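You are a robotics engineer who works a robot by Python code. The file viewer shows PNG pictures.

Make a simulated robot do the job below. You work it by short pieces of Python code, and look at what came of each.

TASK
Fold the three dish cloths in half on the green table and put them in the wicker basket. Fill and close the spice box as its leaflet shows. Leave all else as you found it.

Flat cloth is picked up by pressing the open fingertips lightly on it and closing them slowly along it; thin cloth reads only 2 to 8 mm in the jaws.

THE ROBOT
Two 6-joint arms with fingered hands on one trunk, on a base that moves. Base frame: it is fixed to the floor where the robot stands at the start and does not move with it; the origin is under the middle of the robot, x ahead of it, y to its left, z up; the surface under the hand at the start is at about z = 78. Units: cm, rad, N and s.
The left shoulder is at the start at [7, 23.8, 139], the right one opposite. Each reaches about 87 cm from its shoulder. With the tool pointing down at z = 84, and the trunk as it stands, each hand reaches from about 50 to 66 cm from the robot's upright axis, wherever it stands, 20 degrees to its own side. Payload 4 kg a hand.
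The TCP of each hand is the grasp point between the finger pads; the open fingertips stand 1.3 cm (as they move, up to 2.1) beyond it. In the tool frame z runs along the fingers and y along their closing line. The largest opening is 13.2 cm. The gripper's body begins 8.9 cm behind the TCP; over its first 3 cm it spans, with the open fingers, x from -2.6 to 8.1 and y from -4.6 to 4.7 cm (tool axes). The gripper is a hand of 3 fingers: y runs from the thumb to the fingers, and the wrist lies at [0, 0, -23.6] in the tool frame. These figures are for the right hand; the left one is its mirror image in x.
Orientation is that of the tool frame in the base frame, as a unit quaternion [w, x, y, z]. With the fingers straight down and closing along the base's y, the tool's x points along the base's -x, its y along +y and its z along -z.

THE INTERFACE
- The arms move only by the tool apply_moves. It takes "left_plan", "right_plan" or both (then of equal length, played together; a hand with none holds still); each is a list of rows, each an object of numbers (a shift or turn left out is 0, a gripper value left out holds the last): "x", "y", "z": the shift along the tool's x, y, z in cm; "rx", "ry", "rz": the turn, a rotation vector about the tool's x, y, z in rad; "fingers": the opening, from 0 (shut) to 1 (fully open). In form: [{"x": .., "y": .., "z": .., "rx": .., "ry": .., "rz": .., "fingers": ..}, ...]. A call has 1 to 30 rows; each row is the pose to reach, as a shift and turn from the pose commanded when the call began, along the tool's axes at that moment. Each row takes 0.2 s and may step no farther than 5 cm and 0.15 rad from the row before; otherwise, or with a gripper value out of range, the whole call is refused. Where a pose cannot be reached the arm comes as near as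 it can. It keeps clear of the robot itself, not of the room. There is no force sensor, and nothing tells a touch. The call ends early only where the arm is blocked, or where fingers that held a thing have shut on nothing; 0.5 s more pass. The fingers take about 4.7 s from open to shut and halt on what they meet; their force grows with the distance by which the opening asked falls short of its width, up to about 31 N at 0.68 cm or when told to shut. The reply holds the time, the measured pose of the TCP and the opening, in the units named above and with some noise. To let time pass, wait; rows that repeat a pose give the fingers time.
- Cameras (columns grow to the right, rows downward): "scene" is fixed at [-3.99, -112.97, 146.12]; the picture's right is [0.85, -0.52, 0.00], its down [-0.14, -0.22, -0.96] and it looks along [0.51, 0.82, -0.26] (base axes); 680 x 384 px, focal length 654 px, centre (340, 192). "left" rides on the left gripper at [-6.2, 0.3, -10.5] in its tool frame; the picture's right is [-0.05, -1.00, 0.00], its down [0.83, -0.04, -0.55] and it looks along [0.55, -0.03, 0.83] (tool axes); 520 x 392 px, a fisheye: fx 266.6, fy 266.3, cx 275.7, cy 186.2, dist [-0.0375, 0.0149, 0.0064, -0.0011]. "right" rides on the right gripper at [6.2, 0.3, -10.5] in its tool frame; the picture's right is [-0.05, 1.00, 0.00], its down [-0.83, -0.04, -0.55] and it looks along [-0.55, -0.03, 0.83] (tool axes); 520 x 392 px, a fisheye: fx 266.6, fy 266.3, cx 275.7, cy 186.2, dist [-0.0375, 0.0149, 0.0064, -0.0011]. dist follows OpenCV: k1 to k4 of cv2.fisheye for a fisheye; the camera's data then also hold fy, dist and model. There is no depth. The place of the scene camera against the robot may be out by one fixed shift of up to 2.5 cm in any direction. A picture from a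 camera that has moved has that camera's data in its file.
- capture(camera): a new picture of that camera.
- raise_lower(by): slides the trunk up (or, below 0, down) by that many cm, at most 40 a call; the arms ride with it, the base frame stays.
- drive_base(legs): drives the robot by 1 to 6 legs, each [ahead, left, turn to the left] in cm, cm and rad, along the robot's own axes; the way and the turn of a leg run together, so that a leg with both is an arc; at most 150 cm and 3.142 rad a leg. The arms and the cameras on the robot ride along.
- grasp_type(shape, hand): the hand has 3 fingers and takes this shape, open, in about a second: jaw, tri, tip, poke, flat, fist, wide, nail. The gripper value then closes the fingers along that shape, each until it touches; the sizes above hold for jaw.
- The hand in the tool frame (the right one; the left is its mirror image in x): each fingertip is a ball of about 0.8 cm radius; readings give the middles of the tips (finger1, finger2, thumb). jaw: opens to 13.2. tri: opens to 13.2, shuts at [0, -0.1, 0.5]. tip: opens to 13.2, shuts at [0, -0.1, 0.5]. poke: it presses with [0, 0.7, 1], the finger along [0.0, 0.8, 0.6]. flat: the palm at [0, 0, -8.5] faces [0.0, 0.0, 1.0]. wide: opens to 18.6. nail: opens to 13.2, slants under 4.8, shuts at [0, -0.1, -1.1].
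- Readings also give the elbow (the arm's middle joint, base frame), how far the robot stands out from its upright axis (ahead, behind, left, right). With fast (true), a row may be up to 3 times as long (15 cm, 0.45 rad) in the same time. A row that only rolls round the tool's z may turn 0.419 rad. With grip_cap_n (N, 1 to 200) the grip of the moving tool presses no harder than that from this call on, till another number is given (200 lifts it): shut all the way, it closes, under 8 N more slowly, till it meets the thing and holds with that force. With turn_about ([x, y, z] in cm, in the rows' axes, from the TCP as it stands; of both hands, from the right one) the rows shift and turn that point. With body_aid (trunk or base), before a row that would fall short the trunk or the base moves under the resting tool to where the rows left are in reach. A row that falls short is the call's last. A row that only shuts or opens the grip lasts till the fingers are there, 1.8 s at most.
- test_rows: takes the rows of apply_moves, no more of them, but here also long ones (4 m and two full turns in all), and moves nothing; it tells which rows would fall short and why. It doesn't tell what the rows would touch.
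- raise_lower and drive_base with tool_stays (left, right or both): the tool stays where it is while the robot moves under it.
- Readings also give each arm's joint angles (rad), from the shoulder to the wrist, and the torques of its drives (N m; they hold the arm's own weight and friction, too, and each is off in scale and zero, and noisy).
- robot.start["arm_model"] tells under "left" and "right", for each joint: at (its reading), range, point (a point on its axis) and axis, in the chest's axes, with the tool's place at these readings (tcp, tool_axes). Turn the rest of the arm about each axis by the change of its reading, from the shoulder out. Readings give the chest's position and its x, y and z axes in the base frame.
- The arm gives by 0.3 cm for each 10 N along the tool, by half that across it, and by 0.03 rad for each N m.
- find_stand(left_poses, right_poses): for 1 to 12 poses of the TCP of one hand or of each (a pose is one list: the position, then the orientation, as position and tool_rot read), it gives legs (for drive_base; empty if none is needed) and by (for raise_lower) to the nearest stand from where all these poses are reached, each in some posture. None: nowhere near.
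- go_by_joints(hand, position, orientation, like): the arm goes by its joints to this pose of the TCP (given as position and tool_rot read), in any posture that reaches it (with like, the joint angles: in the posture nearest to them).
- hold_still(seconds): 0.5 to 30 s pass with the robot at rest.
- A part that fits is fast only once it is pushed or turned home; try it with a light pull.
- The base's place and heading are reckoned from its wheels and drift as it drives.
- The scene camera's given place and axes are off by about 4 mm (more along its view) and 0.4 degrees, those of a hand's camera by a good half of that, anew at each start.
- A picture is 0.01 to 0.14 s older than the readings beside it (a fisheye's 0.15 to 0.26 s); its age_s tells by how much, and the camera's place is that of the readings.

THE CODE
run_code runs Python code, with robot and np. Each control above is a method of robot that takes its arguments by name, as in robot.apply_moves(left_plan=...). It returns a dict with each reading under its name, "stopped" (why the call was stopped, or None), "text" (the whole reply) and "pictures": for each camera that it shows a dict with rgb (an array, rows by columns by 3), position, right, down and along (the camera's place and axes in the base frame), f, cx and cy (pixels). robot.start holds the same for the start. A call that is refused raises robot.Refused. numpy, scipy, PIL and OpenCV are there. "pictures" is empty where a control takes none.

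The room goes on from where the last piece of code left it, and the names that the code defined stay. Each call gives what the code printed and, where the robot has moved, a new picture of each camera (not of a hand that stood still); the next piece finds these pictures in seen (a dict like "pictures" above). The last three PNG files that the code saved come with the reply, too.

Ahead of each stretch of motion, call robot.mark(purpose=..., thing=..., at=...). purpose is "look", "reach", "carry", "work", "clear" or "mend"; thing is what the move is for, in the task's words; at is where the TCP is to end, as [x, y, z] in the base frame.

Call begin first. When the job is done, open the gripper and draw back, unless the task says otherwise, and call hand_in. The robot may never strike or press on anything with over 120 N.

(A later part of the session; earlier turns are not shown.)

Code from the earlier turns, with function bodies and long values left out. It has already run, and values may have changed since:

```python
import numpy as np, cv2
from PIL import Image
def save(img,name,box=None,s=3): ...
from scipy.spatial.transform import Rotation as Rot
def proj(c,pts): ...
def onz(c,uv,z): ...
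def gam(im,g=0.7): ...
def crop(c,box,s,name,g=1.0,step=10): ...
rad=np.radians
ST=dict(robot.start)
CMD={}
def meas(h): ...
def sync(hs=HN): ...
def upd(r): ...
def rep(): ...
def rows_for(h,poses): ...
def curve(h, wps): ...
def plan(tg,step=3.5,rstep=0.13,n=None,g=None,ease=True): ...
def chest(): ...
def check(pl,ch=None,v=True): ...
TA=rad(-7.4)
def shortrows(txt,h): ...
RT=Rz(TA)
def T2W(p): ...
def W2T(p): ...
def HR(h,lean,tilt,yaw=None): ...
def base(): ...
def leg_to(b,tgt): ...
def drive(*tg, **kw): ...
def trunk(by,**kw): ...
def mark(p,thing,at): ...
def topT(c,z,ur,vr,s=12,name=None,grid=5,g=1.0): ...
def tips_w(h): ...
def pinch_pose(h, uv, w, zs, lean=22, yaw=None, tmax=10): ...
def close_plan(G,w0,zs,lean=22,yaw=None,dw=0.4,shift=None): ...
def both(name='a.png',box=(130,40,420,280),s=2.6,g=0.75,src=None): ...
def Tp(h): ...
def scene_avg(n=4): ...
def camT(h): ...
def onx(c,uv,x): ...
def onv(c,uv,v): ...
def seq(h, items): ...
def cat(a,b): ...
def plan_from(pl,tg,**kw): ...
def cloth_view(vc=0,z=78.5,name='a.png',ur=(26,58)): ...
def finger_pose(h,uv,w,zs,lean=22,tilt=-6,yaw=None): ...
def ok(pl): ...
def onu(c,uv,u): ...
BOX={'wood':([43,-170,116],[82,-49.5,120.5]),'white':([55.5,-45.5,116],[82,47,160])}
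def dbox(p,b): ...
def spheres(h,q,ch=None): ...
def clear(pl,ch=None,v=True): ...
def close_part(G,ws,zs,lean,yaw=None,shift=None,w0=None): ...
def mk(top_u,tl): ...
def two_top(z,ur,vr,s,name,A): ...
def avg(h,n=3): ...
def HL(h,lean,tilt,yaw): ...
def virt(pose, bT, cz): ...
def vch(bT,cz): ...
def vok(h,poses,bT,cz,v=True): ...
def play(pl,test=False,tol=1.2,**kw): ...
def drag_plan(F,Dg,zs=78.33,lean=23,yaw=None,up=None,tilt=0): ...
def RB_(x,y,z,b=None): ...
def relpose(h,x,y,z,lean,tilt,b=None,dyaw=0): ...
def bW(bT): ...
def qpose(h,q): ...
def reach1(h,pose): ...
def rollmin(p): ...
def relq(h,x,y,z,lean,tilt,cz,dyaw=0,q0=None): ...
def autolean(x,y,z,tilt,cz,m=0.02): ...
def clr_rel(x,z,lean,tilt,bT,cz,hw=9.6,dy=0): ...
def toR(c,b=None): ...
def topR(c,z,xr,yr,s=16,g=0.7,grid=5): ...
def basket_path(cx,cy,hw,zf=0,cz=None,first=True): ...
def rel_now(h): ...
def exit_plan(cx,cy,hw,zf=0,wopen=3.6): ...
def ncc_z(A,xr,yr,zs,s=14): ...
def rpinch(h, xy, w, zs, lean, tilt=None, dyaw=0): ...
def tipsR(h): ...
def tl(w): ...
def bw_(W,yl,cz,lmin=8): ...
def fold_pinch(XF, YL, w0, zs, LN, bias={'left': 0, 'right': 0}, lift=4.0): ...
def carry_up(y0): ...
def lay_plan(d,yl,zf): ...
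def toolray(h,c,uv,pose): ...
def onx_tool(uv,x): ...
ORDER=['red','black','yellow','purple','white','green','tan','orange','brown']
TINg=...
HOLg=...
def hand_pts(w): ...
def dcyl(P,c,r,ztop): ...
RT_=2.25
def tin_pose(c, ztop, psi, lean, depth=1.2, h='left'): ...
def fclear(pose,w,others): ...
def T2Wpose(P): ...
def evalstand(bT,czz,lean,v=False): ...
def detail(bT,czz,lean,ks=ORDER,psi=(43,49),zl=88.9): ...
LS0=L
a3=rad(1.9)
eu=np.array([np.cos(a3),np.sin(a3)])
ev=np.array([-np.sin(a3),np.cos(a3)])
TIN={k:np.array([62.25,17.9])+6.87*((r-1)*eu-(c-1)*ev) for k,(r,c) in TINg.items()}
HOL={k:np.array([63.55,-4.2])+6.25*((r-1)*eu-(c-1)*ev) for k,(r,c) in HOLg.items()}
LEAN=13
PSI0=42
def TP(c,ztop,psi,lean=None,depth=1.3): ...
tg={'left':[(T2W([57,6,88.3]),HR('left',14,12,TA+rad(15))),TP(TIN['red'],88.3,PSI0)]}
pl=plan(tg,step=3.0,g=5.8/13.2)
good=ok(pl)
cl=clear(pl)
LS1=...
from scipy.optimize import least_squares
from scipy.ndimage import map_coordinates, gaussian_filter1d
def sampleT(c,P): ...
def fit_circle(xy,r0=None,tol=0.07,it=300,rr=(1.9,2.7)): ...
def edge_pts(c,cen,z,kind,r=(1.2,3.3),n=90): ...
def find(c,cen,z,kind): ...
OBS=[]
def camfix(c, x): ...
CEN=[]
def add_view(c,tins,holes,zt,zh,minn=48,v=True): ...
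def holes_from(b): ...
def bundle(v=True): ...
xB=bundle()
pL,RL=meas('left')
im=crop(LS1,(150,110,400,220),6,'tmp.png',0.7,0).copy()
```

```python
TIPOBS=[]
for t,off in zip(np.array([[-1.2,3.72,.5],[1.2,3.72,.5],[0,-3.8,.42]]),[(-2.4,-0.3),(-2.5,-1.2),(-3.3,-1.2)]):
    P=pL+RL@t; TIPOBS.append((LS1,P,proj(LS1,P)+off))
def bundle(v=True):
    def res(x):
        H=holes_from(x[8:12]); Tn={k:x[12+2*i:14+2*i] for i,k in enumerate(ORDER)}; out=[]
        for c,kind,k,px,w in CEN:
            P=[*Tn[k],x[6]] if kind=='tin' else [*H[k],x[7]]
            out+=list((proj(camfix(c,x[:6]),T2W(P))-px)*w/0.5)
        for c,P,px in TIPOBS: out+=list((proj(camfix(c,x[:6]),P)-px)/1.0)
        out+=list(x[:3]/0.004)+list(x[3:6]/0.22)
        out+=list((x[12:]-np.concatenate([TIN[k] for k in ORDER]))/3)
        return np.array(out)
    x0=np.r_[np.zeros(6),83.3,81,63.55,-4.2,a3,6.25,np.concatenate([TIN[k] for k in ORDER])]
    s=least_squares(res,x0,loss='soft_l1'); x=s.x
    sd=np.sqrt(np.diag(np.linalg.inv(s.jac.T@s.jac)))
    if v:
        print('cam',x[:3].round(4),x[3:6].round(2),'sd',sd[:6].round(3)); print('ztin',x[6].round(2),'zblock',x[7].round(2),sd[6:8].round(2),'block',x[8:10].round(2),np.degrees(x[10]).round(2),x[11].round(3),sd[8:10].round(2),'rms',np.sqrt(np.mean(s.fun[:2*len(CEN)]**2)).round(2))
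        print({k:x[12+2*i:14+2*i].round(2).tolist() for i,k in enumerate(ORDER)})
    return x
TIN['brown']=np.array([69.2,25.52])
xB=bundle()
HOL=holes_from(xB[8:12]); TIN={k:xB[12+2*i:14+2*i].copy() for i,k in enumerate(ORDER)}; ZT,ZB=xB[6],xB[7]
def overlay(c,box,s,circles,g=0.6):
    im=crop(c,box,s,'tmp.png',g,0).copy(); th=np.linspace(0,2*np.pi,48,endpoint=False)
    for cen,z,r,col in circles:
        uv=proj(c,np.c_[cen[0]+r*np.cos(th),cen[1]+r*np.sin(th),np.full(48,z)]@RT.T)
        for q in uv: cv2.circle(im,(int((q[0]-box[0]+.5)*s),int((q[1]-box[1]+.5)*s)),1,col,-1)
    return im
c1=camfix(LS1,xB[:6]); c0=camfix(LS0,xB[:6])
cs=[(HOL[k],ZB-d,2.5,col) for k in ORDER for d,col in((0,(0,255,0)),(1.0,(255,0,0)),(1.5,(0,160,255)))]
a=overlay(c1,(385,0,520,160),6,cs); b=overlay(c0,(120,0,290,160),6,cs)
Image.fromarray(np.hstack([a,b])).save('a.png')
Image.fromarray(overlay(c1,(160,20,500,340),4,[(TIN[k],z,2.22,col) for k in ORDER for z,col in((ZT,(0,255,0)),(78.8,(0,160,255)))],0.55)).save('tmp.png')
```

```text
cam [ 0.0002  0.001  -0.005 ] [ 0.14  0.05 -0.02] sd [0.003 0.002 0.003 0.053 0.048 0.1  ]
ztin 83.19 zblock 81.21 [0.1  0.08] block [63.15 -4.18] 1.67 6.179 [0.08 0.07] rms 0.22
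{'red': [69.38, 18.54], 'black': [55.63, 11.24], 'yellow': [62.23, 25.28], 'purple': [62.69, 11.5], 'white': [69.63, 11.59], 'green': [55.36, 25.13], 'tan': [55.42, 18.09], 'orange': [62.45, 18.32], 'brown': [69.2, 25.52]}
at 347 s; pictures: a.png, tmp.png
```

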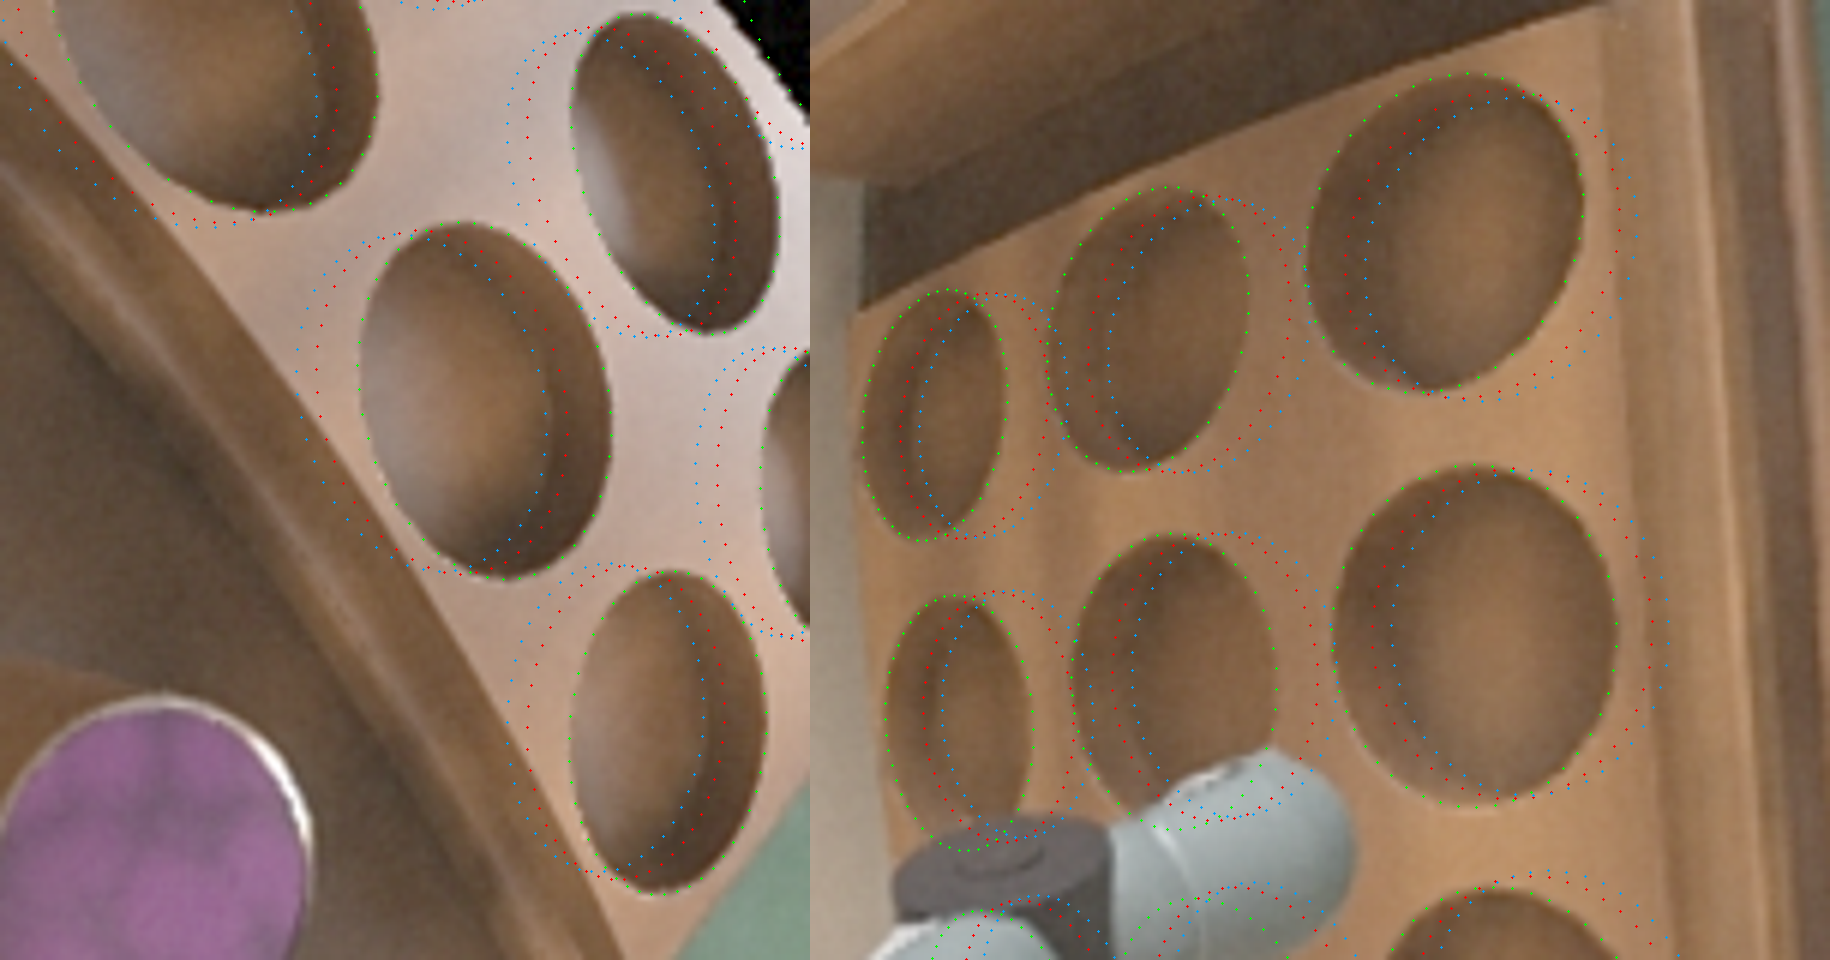

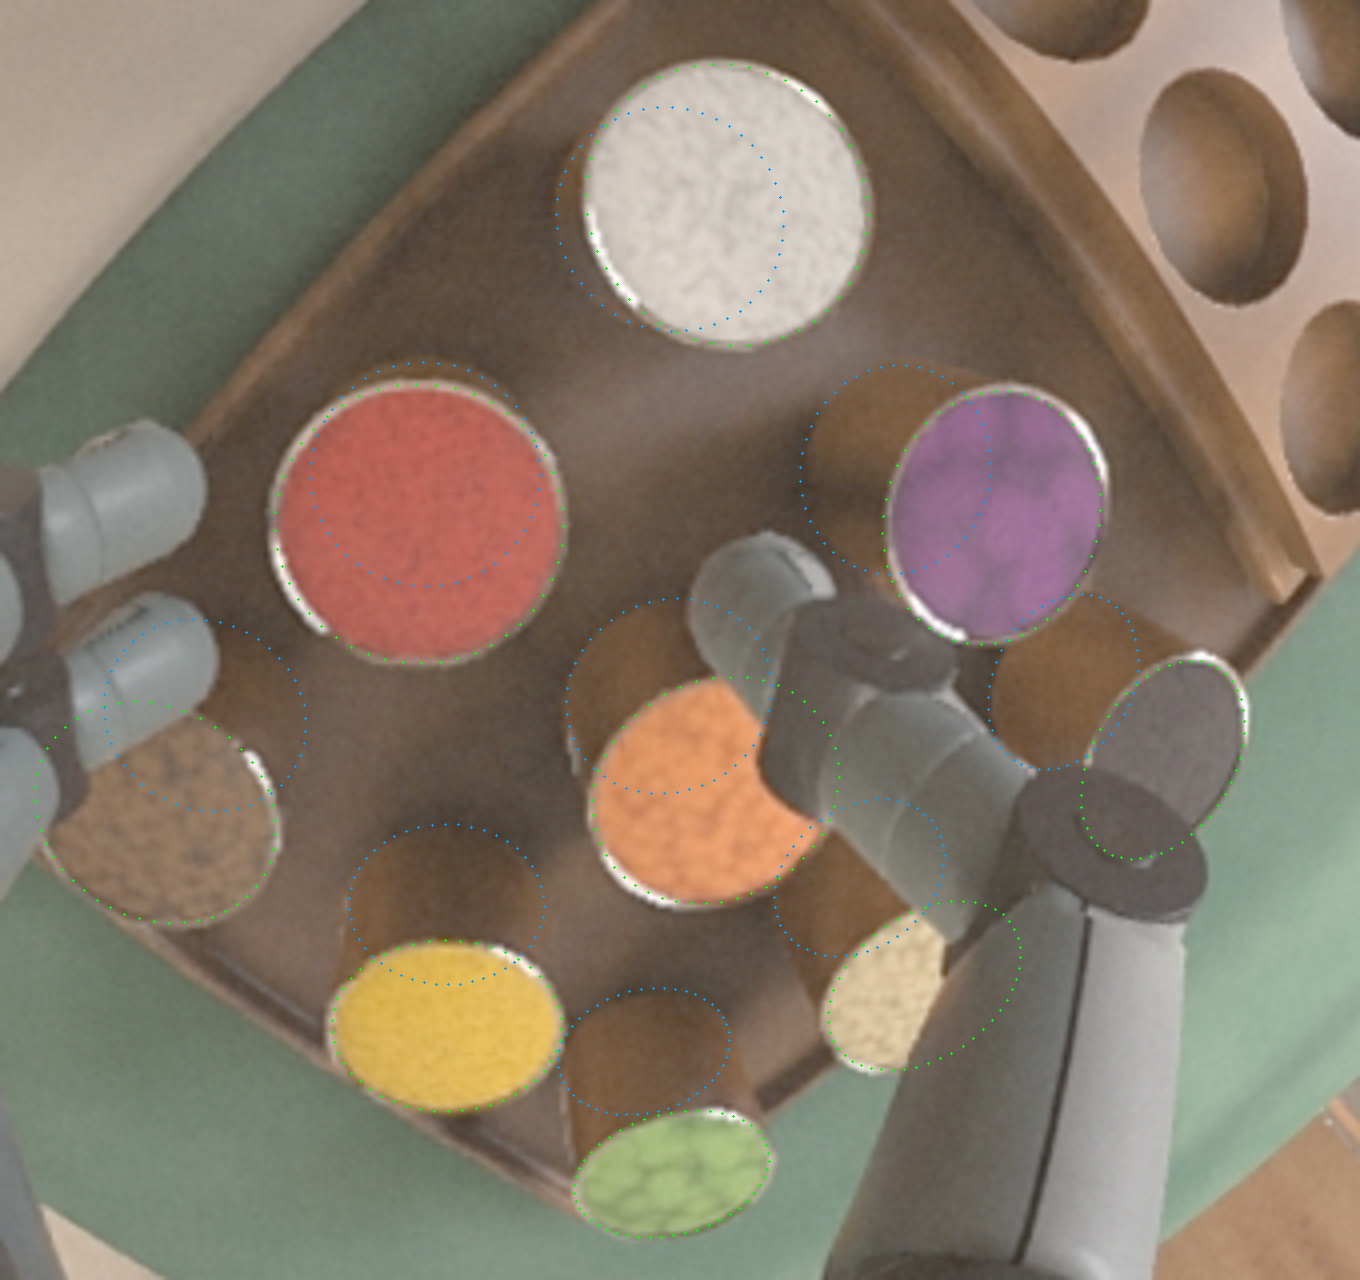

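```python
HT=4.35; ZS=ZB-1.4+HT; ZCARRY=ZT+HT+0.75; DEPTH=1.3
OFF=np.array([0,0.115,0.45])       # tin's axis at the height of the thumb, in the tool frame
def TP(c,ztop,psi,lean=None,off=None):
    R_=HR('left',LEAN if lean is None else lean,0,TA+rad(psi))
    return T2W([c[0],c[1],ztop-DEPTH])-R_@(OFF if off is None else off),R_
PSI0=41.5; PSI1=47.5; WO=5.7; WC=3.4
placed=[]
def others(k): return [(TIN[j],ZT) for j in ORDER if j not in placed and j!=k]+[(HOL[j],ZS) for j in placed if j!=k]
def fcl(pl,k,w):
    P,R=hand_pts(w); m=9
    for p,R_,_ in pl['left']:
        Pw=W2T(p+P@R_.T); m=min([m]+[(dcyl(Pw,c,RT_,zt)-R).min() for c,zt in others(k)])
    return round(float(m),2)
def tin_in_hand(k,zguess,c=None):
    c=camfix(c or avg('left'),xB[:6]); p,R_=meas('left')
    g=W2T(p+R_@OFF)
    f=find(c,g[:2],g[2]+DEPTH,'tin')
    return c,g,f
k='red'
pl=plan({'left':[TP(TIN[k],ZT+2.5,PSI0),TP(TIN[k],ZT,PSI0)]},step=1.6,g=WO/13.2)
print('finger clearance',fcl(pl,k,WO),ok(pl))
mark('reach','red spice tin',pl['left'][-1][0])
r=play(pl); print(np.round(ST['left_fingertips'],2).tolist(),(meas('left')[0]-CMD['left'][0]).round(2))
r=play({'left':[(*CMD['left'],WC/13.2)]},grip_cap_n=12)
print(ST['left_grip_width'],np.round(ST['left_fingertips'],2).tolist(),(meas('left')[0]-CMD['left'][0]).round(2))
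c,g,f=tin_in_hand(k,ZT); print('expected',g.round(2),'seen',f[0].round(2),round(f[1],2),len(f[2]))
LS2=c; save(gam(c['rgb'],0.7),'a.png',s=2.5)
```

```text
finger clearance 0.29 True
[[-1.15, 3.78, 0.49], [1.2, 3.75, 0.52], [0.03, -3.81, 0.44]] [ 0.03 -0.05  0.04]
3.96 [[-1.24, 2.83, 0.43], [1.18, 2.78, 0.47], [0.05, -2.86, 0.39]] [ 0.01 -0.07  0.  ]
expected [69.4  18.47 81.89] seen [69.43 18.54] 2.12 84
at 349 s; pictures: scene, left, a.png
```

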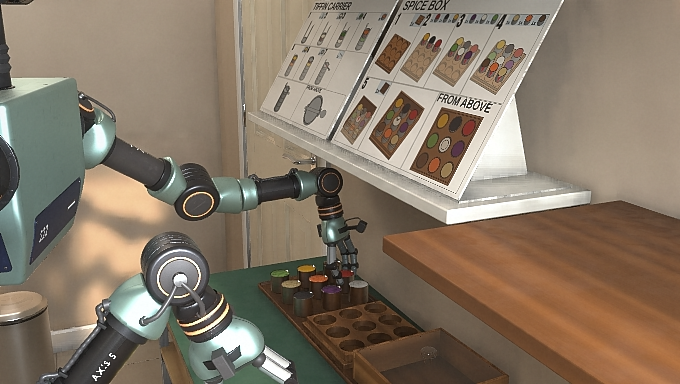

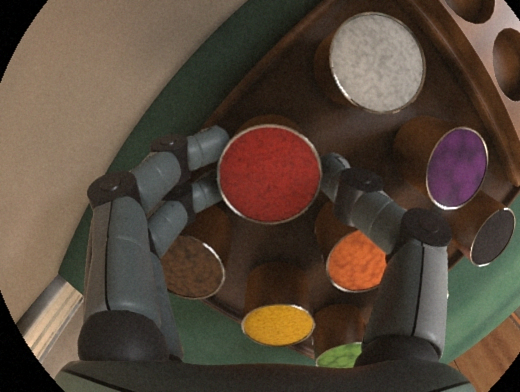

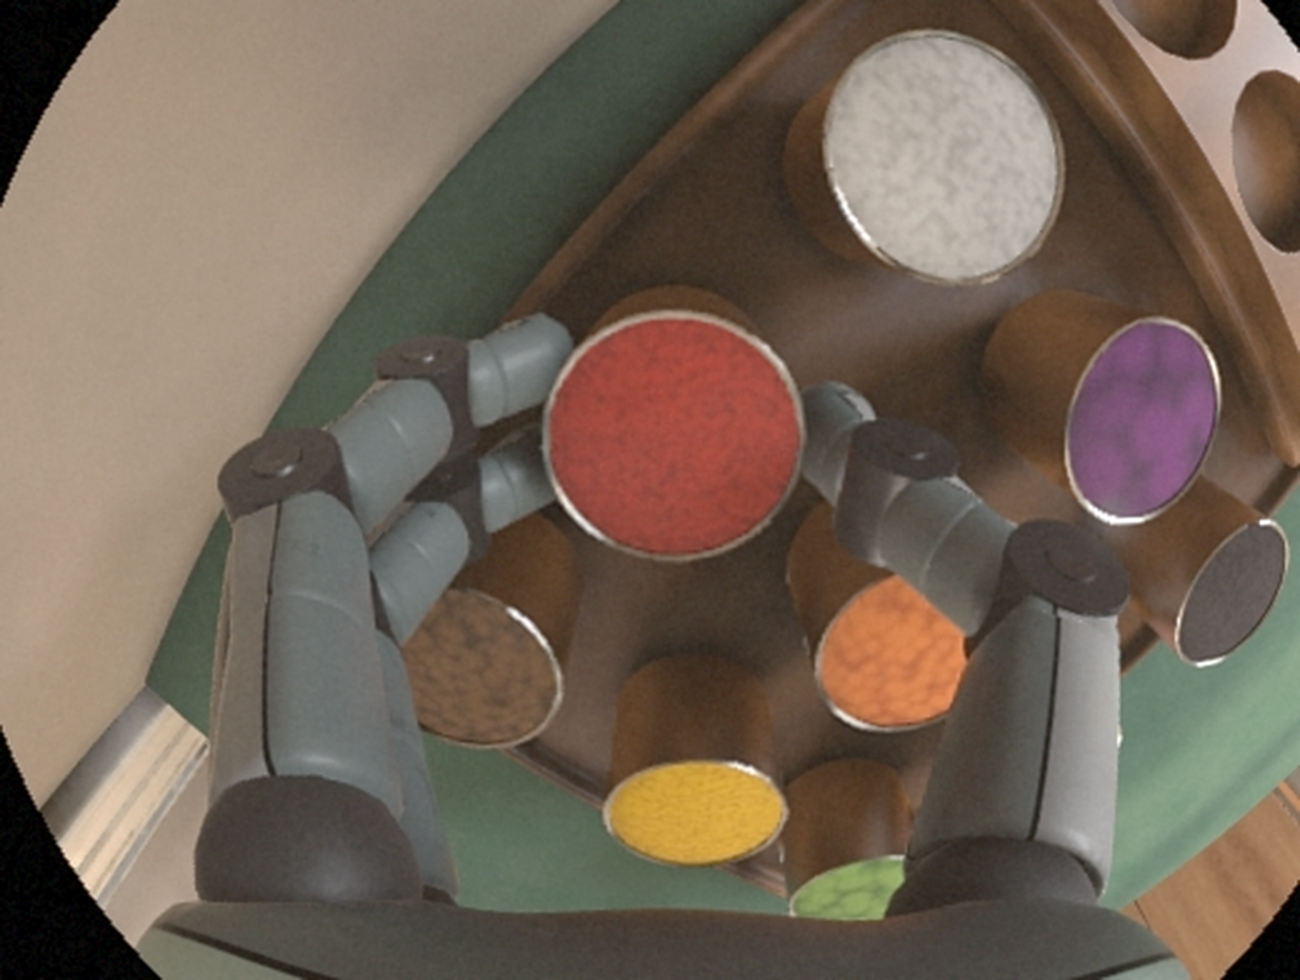

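```python
def body_clear(pl,k):
    m=9
    for p,R_,_ in pl['left']:
        g=W2T(p+R_@OFF); zb=g[2]+DEPTH-HT
        for c,zt in others(k):
            dr=np.linalg.norm(g[:2]-c)-2*RT_; dz=zb-zt
            m=min(m,np.hypot(dr,dz) if dr>0 and dz>0 else max(dr,dz))
    return round(float(m),2)
def carry_plan(k,zend,via=None,zc=None,step=2.6):
    a,b=TIN[k],HOL[k]; zc=zc or ZCARRY
    pts=[a]+([np.array(v_,float) for v_ in via] if via else [])+[b]
    d0=(pts[1]-a)/np.linalg.norm(pts[1]-a); d1=(b-pts[-2])/np.linalg.norm(b-pts[-2])
    ps=lambda t: PSI0+(PSI1-PSI0)*t
    W=[TP(a+d0*0.1,ZT+2.3,PSI0),TP(a+d0*0.9,max(zc-0.7,ZT+3),PSI0),TP(a+d0*3.2,zc,ps(0.1))]
    for i,v_ in enumerate(pts[1:-1]): W.append(TP(v_,zc,ps(0.5)))
    W+=[TP(b-d1*4.5,zc,ps(0.9)),TP(b-d1*1.0,min(zc,ZB+HT+1.7),PSI1),TP(b,ZB+HT+0.6,PSI1)]
    return plan({'left':W},step=step,g=WC/13.2)
pl=carry_plan(k,None)
good=ok(pl); cl=clear(pl); print(len(pl['left']),'body',body_clear(pl,k),'fingers',fcl(pl,k,4.2))
if good and cl>1.2:
    mark('carry','red spice tin',TP(HOL[k],ZS,PSI1)[0])
    r=play(pl)
    print(ST['left_grip_width'],np.round(ST['left_fingertips'],2).tolist(),(meas('left')[0]-CMD['left'][0]).round(2))
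    L=avg('left'); LS3=L
    c,g,f=tin_in_hand(k,ZT,L); print('expected',g.round(2),'seen',f[0].round(2),round(f[1],2),len(f[2]),'hole',HOL[k].round(2))
    for j in ORDER:
        f_=find(c,HOL[j],ZB,'hole')
        if f_ and len(f_[2])>35: print(j,(f_[0]-HOL[j]).round(2),round(f_[1],2),len(f_[2]))
    Image.fromarray(overlay(c,(60,0,520,380),3.4,[(HOL[j],ZB,2.5,(0,255,0)) for j in ORDER]+[(g[:2],g[2]+DEPTH-HT,2.25,(0,160,255))],0.6)).save('tmp.png')
```

```text
left 17 worst [0.001 0.   ] min [ 0.74  0.    0.    0.75  0.1  -1.63  0.69] max [ 0.91  0.54  0.    1.03  0.56 -1.45  1.14]
{('left', 'white'): 2.4}
17 body 0.66 fingers 0.95
3.91 [[-1.24, 2.83, 0.43], [1.18, 2.78, 0.47], [0.05, -2.86, 0.39]] [-0.02 -0.13 -0.02]
expected [ 69.5  -10.31  84.84] seen [ 69.5  -10.24] 2.11 83 hole [ 69.5  -10.18]
black [ 0.26 -0.45] 2.46 45
yellow [ 0.21 -0.59] 2.4 47
purple [ 0.42 -0.42] 2.5 50
white [ 0.37 -0.47] 2.43 90
green [ 0.39 -0.57] 2.43 88
tan [ 0.53 -0.31] 2.38 53
orange [ 0.52 -0.47] 2.42 90
brown [ 0.54 -0.6 ] 2.42 89
at 353 s; pictures: scene, left, tmp.png
```

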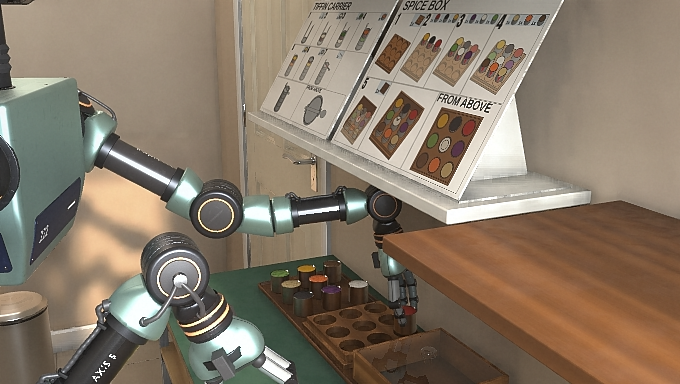

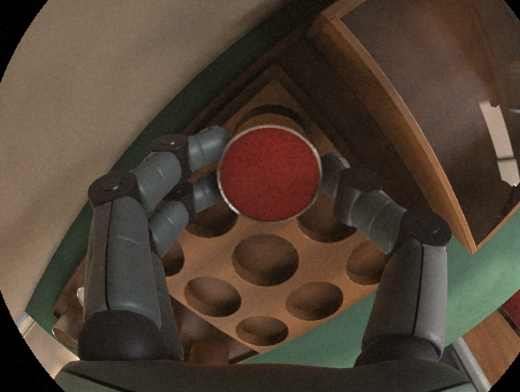

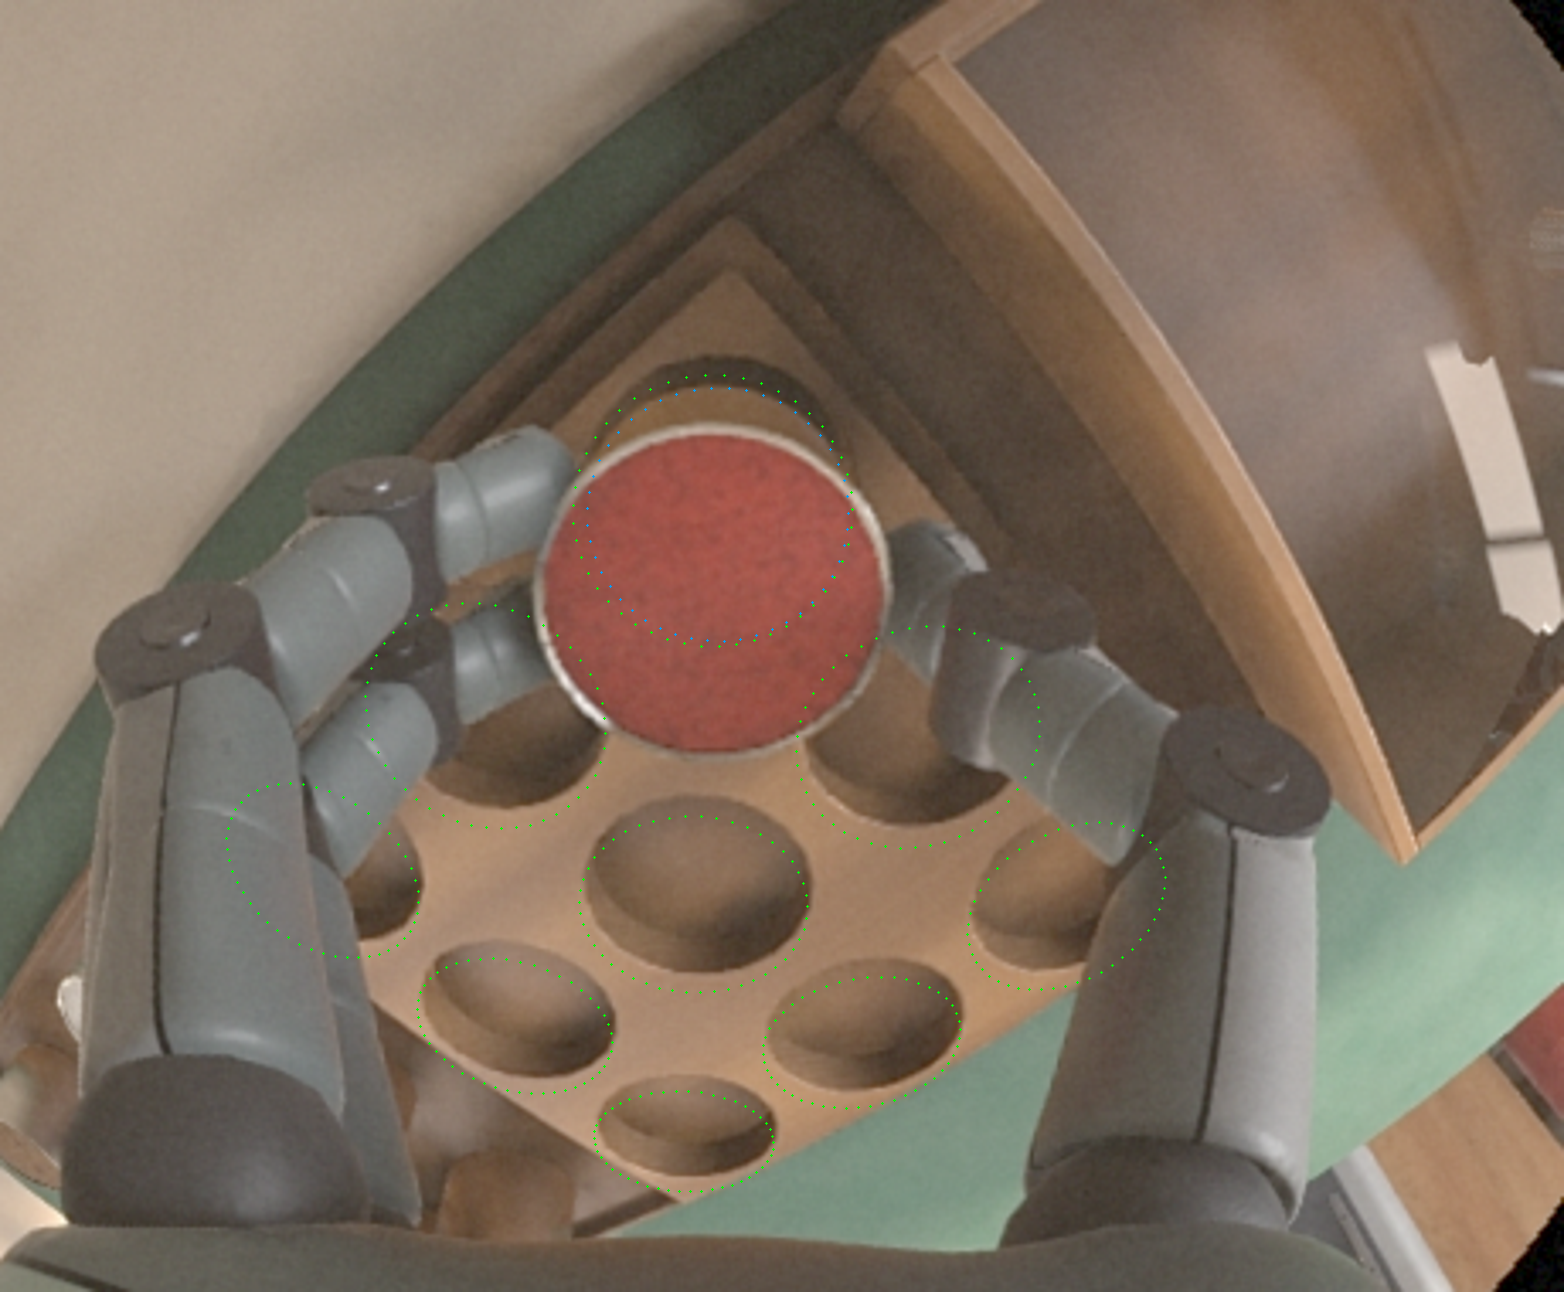

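```python
fr=[robot.capture(camera='left')['pictures']['left'] for _ in range(5)]
print(np.array([f['position'] for f in fr]).round(3).tolist()); print(np.array([f['along'] for f in fr]).round(4).tolist())
def add_view(c,tins,holes,zt,zh,minn=48,v=True):
    for kind,ks,D,z in (('tin',tins,TIN,zt),('hole',holes,HOL,zh)):
        for k in ks:
            f=find(c,D[k],z,kind)
            if f and len(f[2])>=minn and (2.03<f[1]<2.22 if kind=='tin' else 2.38<f[1]<2.58):
                CEN.append((c,kind,k,proj(c,T2W([*f[0],z])),(len(f[2])/90)**2))
HOL={j:HOL[j]+[0.3,-0.3] for j in HOL}
add_view(LS3,[],['white','green','orange','brown','purple'],ZT,81.0,minn=48)
add_view(seen['left'] if False else LS3,[],[],ZT,81.0)
def bundle(v=True,sp=0.06,sr=0.0015):
    views=[]
    for c,*_ in CEN:
        if not any(c is w for w in views): views.append(c)
    nv=len(views); vi=[[i for i,w in enumerate(views) if w is c][0] for c,*_ in CEN]
    def res(x):
        H=holes_from(x[8:12]); Tn={k:x[12+2*i:14+2*i] for i,k in enumerate(ORDER)}; out=[]
        dv=x[30:].reshape(nv,6); cams=[camfix(w,x[:6]+dv[i]) for i,w in enumerate(views)]
        for (c,kind,k,px,w),i in zip(CEN,vi):
            P=[*Tn[k],x[6]] if kind=='tin' else [*H[k],x[7]]
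            out+=list((proj(cams[i],T2W(P))-px)*w/0.3)
        for c,P,px in TIPOBS: out+=list((proj(camfix(c,x[:6]),P)-px)/1.3)
        out+=list(x[:3]/0.004)+list(x[3:6]/0.22)
        out+=list((x[12:30]-np.concatenate([TIN[k] for k in ORDER]))/3)
        out+=list((dv/np.r_[[sr]*3,[sp]*3]).ravel())
        return np.array(out)
    x0=np.r_[np.zeros(6),83.3,81,63.55,-4.2,a3,6.25,np.concatenate([TIN[k] for k in ORDER]),np.zeros(6*nv)]
    s=least_squares(res,x0,loss='soft_l1',x_scale=np.r_[[.01]*3,[1]*7,.01,[1]*19,([.01]*3+[1]*3)*nv]); x=s.x
    sd=np.sqrt(np.diag(np.linalg.inv(s.jac.T@s.jac)))
    if v:
        print('cam',x[:3].round(4),x[3:6].round(2),'sd',sd[:6].round(3)); print('ztin',x[6].round(2),'zblock',x[7].round(2),sd[6:8].round(2),'block',x[8:10].round(2),np.degrees(x[10]).round(2),x[11].round(3),sd[8:10].round(2),'rms',np.sqrt(np.mean(s.fun[:2*len(CEN)]**2)).round(2))
        print({k:x[12+2*i:14+2*i].round(2).tolist() for i,k in enumerate(ORDER)}); print(x[30:].reshape(nv,6).round(3))
    return x
xB=bundle()
HOL=holes_from(xB[8:12]); TIN={k:xB[12+2*i:14+2*i].copy() for i,k in enumerate(ORDER)}; ZT,ZB=xB[6],xB[7]
c,g,f=tin_in_hand('red',ZT,LS3); print('tin expected',g.round(2),'seen',f[0].round(2),round(f[1],2),'hole',HOL['red'].round(2))
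for j in ORDER:
    f_=find(c,HOL[j],ZB,'hole')
    if f_ and len(f_[2])>35: print(j,(f_[0]-HOL[j]).round(2),round(f_[1],2),len(f_[2]))
Image.fromarray(overlay(c,(140,60,420,370),4.2,[(HOL[j],ZB,2.5,(0,255,0)) for j in ORDER]+[(g[:2],g[2]+DEPTH-HT,2.25,(0,160,255))],0.6)).save('tmp.png')
```

```text
[[70.08, -21.82, 96.86], [70.08, -21.82, 96.86], [70.08, -21.82, 96.86], [70.08, -21.82, 96.86], [70.08, -21.82, 96.86]]
[[-0.2491, 0.2518, -0.9351], [-0.2491, 0.2518, -0.9351], [-0.2491, 0.2518, -0.9351], [-0.2491, 0.2518, -0.9351], [-0.2491, 0.2518, -0.9351]]
cam [ 0.0033 -0.0009 -0.0025] [ 0.12  0.   -0.1 ] sd [0.003 0.002 0.003 0.054 0.053 0.109]
ztin 83.11 zblock 81.09 [0.13 0.12] block [63.21 -4.33] 1.86 6.212 [0.09 0.11] rms 0.33
{'red': [69.42, 18.56], 'black': [55.61, 11.16], 'yellow': [62.19, 25.33], 'purple': [62.7, 11.45], 'white': [69.69, 11.57], 'green': [55.26, 25.17], 'tan': [55.38, 18.06], 'orange': [62.45, 18.31], 'brown': [69.2, 25.52]}
[[-0.001 -0.001 -0.     0.016 -0.168 -0.014]
 [-0.     0.001  0.    -0.025 -0.032  0.047]
 [ 0.001  0.    -0.    -0.038  0.205 -0.051]]
tin expected [ 69.5  -10.31  84.84] seen [ 69.51 -10.25] 2.13 hole [ 69.62 -10.33]
red [-1.16  0.48] 2.37 39
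black [ 0.09 -0.25] 2.47 47
yellow [ 0.17 -0.23] 2.53 44
purple [ 0.25 -0.24] 2.53 50
white [ 0.19 -0.24] 2.47 90
green [ 0.2  -0.29] 2.47 89
tan [ 0.29 -0.14] 2.42 53
orange [ 0.27 -0.24] 2.46 90
brown [ 0.28 -0.3 ] 2.46 89
at 353 s; pictures: tmp.png
```

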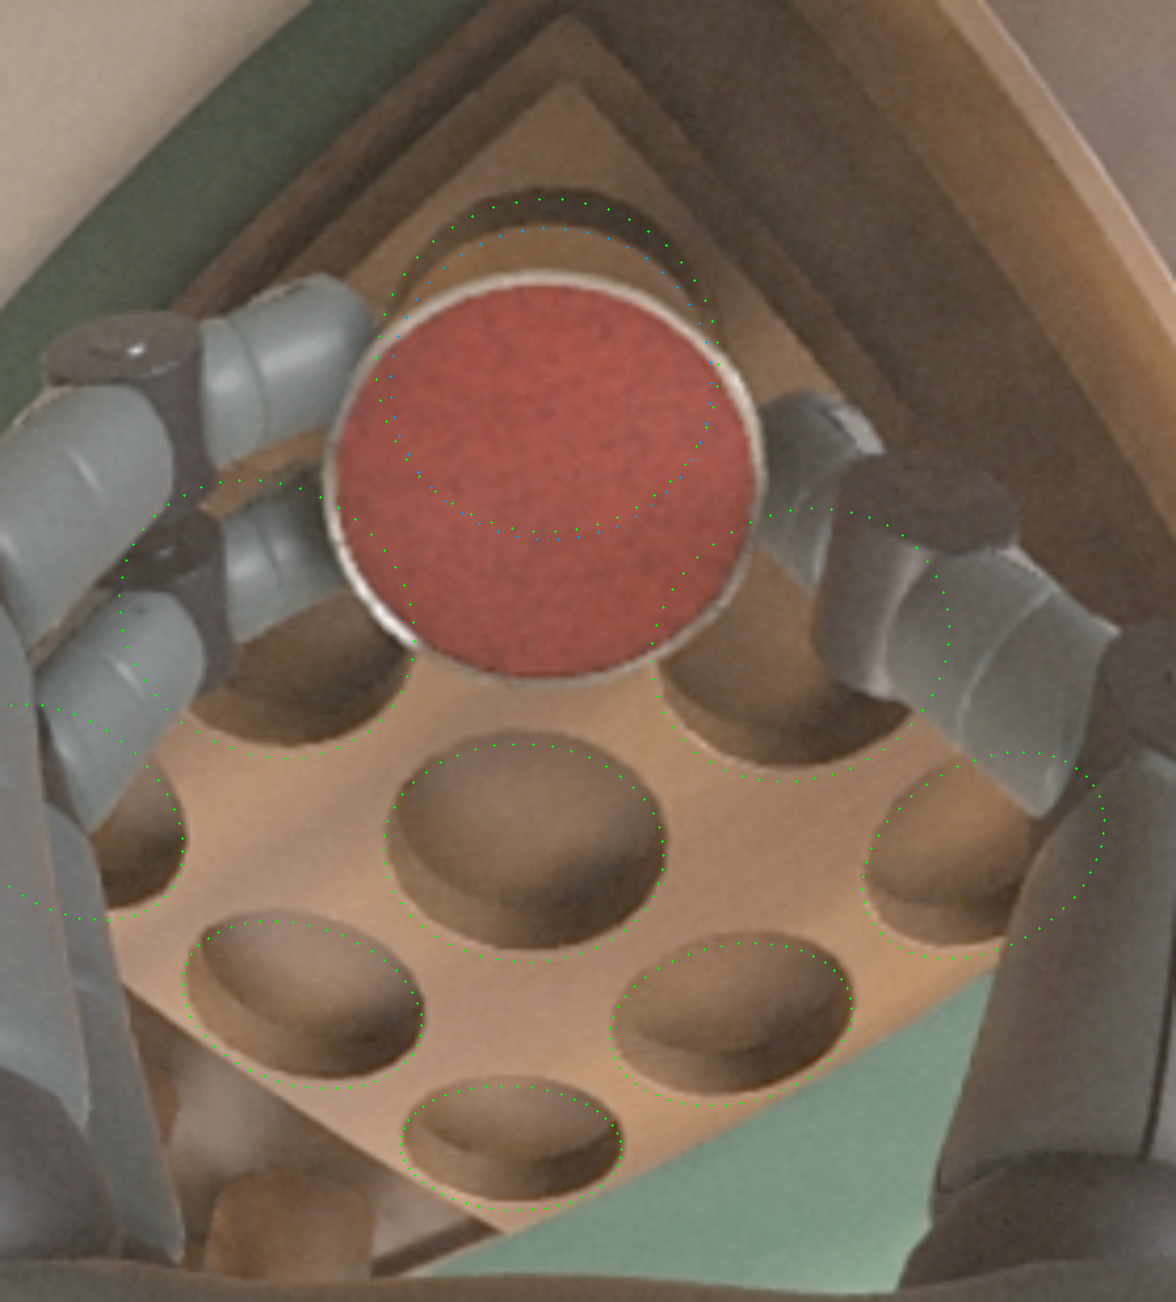

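```python
ZB=81.02; ZT=83.12; HT=4.35; ZS=ZB-1.4+HT; ZCARRY=ZT+HT+0.75
def local(k,L=None,v=True):
    # the hole's place against the held tin, both from one picture
    L=L or avg('left'); c,g,f=tin_in_hand(k,ZT,L); ds=[]; ws=[]
    for j in ORDER:
        if j==k: continue
        if j in placed: continue
        f_=find(c,HOL[j],ZB,'hole')
        if f_ and len(f_[2])>=45 and 2.4<f_[1]<2.58 and np.linalg.norm(f_[0]-HOL[j])<0.8:
            ds.append(f_[0]-HOL[j]); ws.append((len(f_[2])/90)**3/(np.linalg.norm(HOL[j]-HOL[k])/6.2)**2)
    d=np.average(ds,0,ws) if ds else None
    if v: print('holes off the model by',None if d is None else d.round(2),len(ds),'tin off the grip by',(f[0]-g[:2]).round(2),'r',round(f[1],3),'tin->hole',None if d is None else (HOL[k]+d-f[0]).round(2))
    return c,g,f,d
c,g,f,d=local('red',LS3)
cor=np.r_[HOL['red']+d-f[0],0]
p0,R0=CMD['left']; dz=(ZS-0.12)-(g[2]+DEPTH); print('down by',round(dz,2))
pl={'left':[(p0+T2W(cor)+[0,0,dz*t],R0,WC/13.2) for t in (0.05,0.25,0.5,0.75,0.92,1.0)]}
mark('carry','red spice tin',pl['left'][-1][0])
r=play(pl)
print(ST['left_grip_width'],np.round(ST['left_fingertips'],2).tolist(),(meas('left')[0]-CMD['left'][0]).round(2),ST['left_joint torques'] if 'left_joint torques' in ST else '')
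L=avg('left'); LS4=L; c,g,f,d=local('red',L)
Image.fromarray(overlay(c,(140,60,420,370),4.2,[(HOL[j],ZB,2.5,(0,255,0)) for j in ORDER],0.6)).save('tmp.png')
```

```text
holes off the model by [ 0.17 -0.21] 7 tin off the grip by [0.01 0.06] r 2.128 tin->hole [ 0.28 -0.3 ]
down by -2.29
3.91 [[-1.25, 2.73, 0.45], [1.18, 2.78, 0.47], [0.05, -2.86, 0.39]] [ 0.08 -0.13  0.45] [13.47, -0.81, 0.33, 4.05, -0.1, 0.62, -0.05]
holes off the model by [0.   0.15] 6 tin off the grip by [-0.01  0.09] r 2.156 tin->hole [-0.25  0.32]
at 355 s; pictures: scene, left, tmp.png
```

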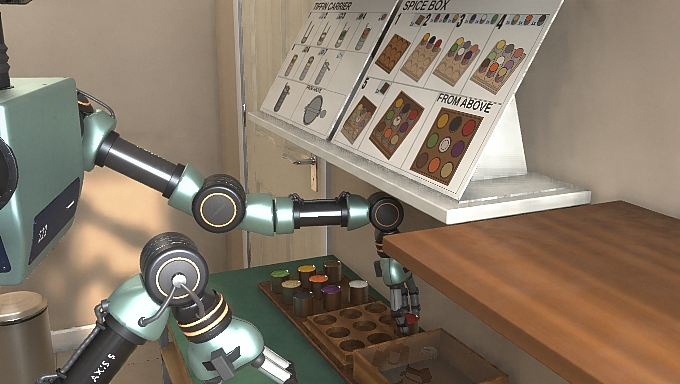

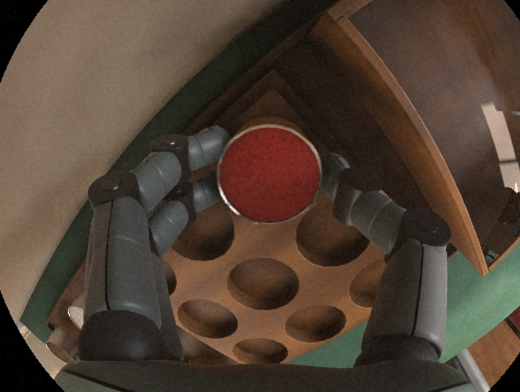

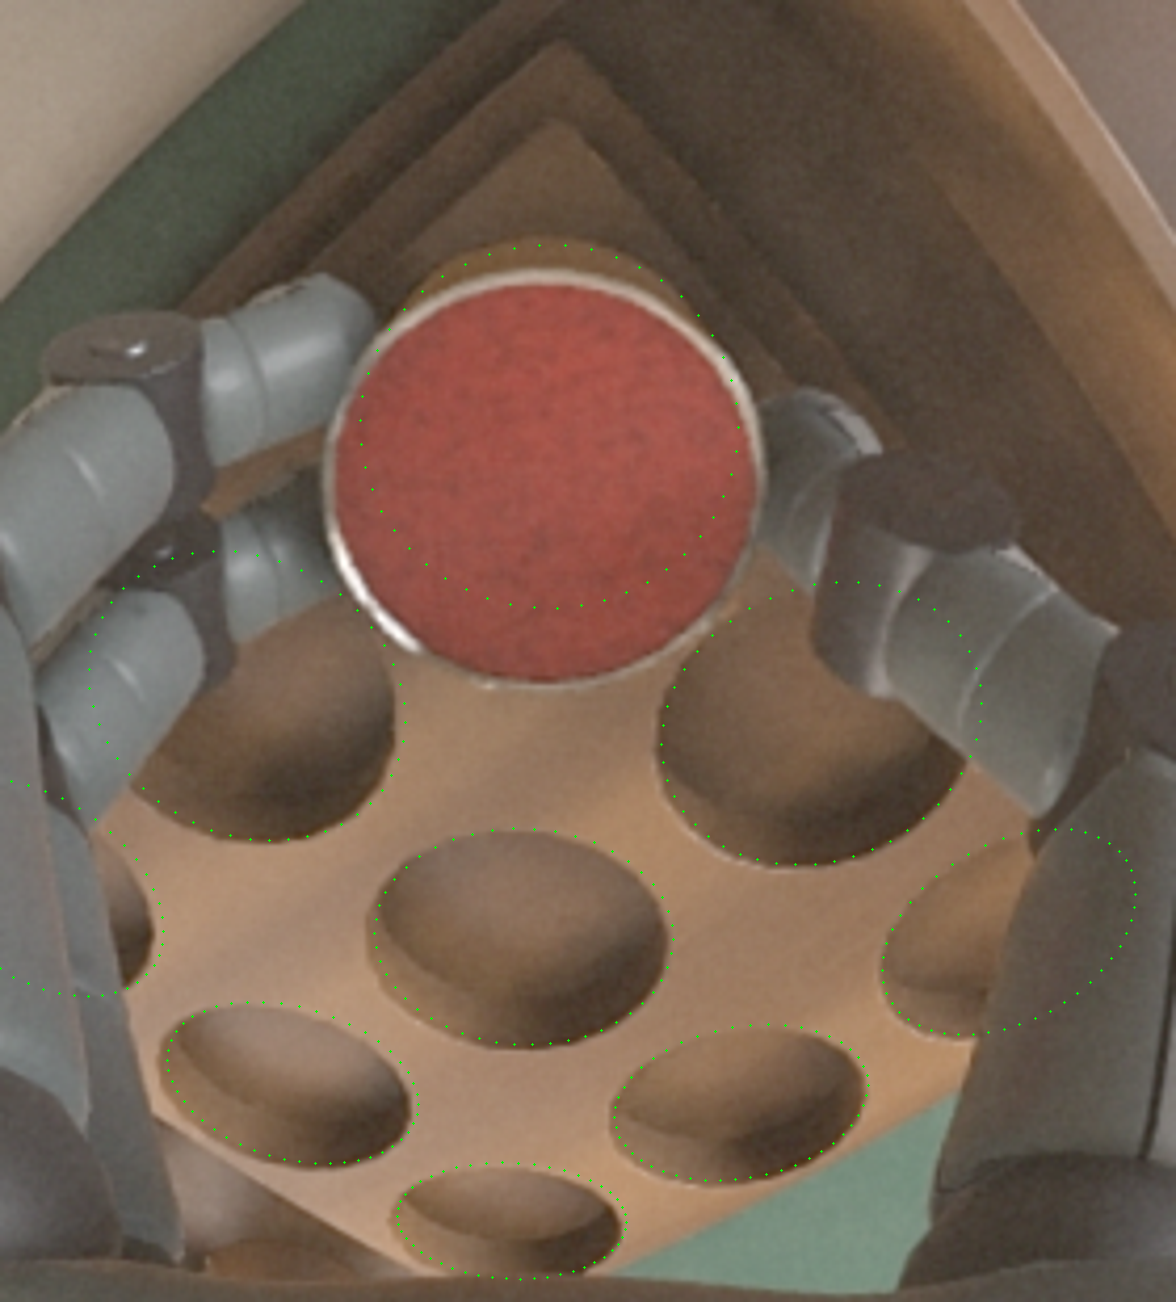

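```python
def pnp_holes(L,H,zb,skip=(),v=True,pitch=None):
    c=camfix(L,xB[:6]); obs=[]
    for j in ORDER:
        if j in skip: continue
        f_=find(c,H[j],zb,'hole')
        if f_ and len(f_[2])>=42 and np.linalg.norm(f_[0]-H[j])<0.9: obs.append((j,f_[2]))
    def cam(x):
        d=dict(c); Rm=Rot.from_rotvec(x[:3]).as_matrix(); d['position']=c['position']+T2W(x[3:6])
        for kk in ('right','down','along'): d[kk]=Rm@c[kk]
        return d
    def res(x):
        d=cam(x); out=[]
        for j,px in obs: out+=list((np.linalg.norm(W2T(onz(d,px,zb))[:,:2]-H[j],axis=1)-x[6])/0.03)
        return np.r_[out,x[:3]/0.002]
    s=least_squares(res,np.r_[np.zeros(6),2.5],loss='soft_l1',x_scale=[.01]*3+[1]*4); x=s.x
    if v: print(len(obs),'holes; camera turn',x[:3].round(4),'shift',x[3:6].round(2),'r',x[6].round(3),'rms',(np.sqrt(np.mean(s.fun[:-3]**2))*0.03).round(3))
    return cam(x),x
for nm,L_ in (('v0',LS0),('v1',LS1),('v3',LS3),('v4',LS4)):
    print(nm,end=' '); cc,x=pnp_holes(L_,HOL,ZB,skip=('red',) if nm in('v3','v4') else ())
    if nm in ('v3','v4'):
        for z in np.arange(83.5,86.7,0.4):
            f=find(cc,HOL['red'],z,'tin')
            if f: print('   z',round(z,1),(f[0]-HOL['red']).round(2),round(f[1],3))
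print(LS3['position'],LS4['position'],meas('left')[0],CMD['left'][0],ST['chest position'],ST['chest axes'])
S=scene_avg(6); crop(S,(340,270,460,360),12,'s.png',0.7,10)
```

```text
v0 7 holes; camera turn [-0.0011  0.0025 -0.0004] shift [ 0.06 -0.16 -0.13] r 2.477 rms 0.031
v1 4 holes; camera turn [-0.0005 -0.0001 -0.0023] shift [ 0.1   0.04 -0.1 ] r 2.494 rms 0.023
v3 8 holes; camera turn [-0.0028  0.0048  0.0029] shift [0.01 0.24 0.08] r 2.491 rms 0.036
   z 83.5 [-0.57  1.06] 2.399
   z 83.9 [-0.53  0.86] 2.407
   z 84.3 [-0.57  0.77] 2.443
   z 84.7 [-0.52  0.62] 2.419
   z 85.1 [-0.44  0.54] 2.351
   z 85.5 [-0.34  0.45] 2.271
   z 85.9 [-0.24  0.35] 2.193
   z 86.3 [-0.14  0.27] 2.121
   z 86.7 [-0.05  0.19] 2.045
v4 7 holes; camera turn [-0.0037  0.0027  0.0024] shift [-0.12  0.06 -0.2 ] r 2.494 rms 0.04
   z 83.5 [-0.05 -0.01] 2.282
   z 83.9 [ 0.05 -0.1 ] 2.203
   z 84.3 [ 0.15 -0.19] 2.121
   z 84.7 [ 0.25 -0.29] 2.038
   z 85.1 [ 0.35 -0.38] 1.965
   z 85.5 [ 0.45 -0.47] 1.882
   z 85.9 [ 0.46 -0.47] 1.912
   z 86.3 [ 0.53 -0.48] 1.891
   z 86.7 [ 0.25 -0.52] 2.169
[ 70.08 -21.82  96.86] [ 70.38 -22.13  95.06] [ 67.78 -19.5   83.46] [ 67.69682578 -19.37251422  83.00967806] [-5.63, -8.71, 125.83] [[0.9047, -0.426, -0.0014], [0.426, 0.9047, 0.0005], [0.001, -0.0011, 1.0]]
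at 355 s; pictures: s.png
```

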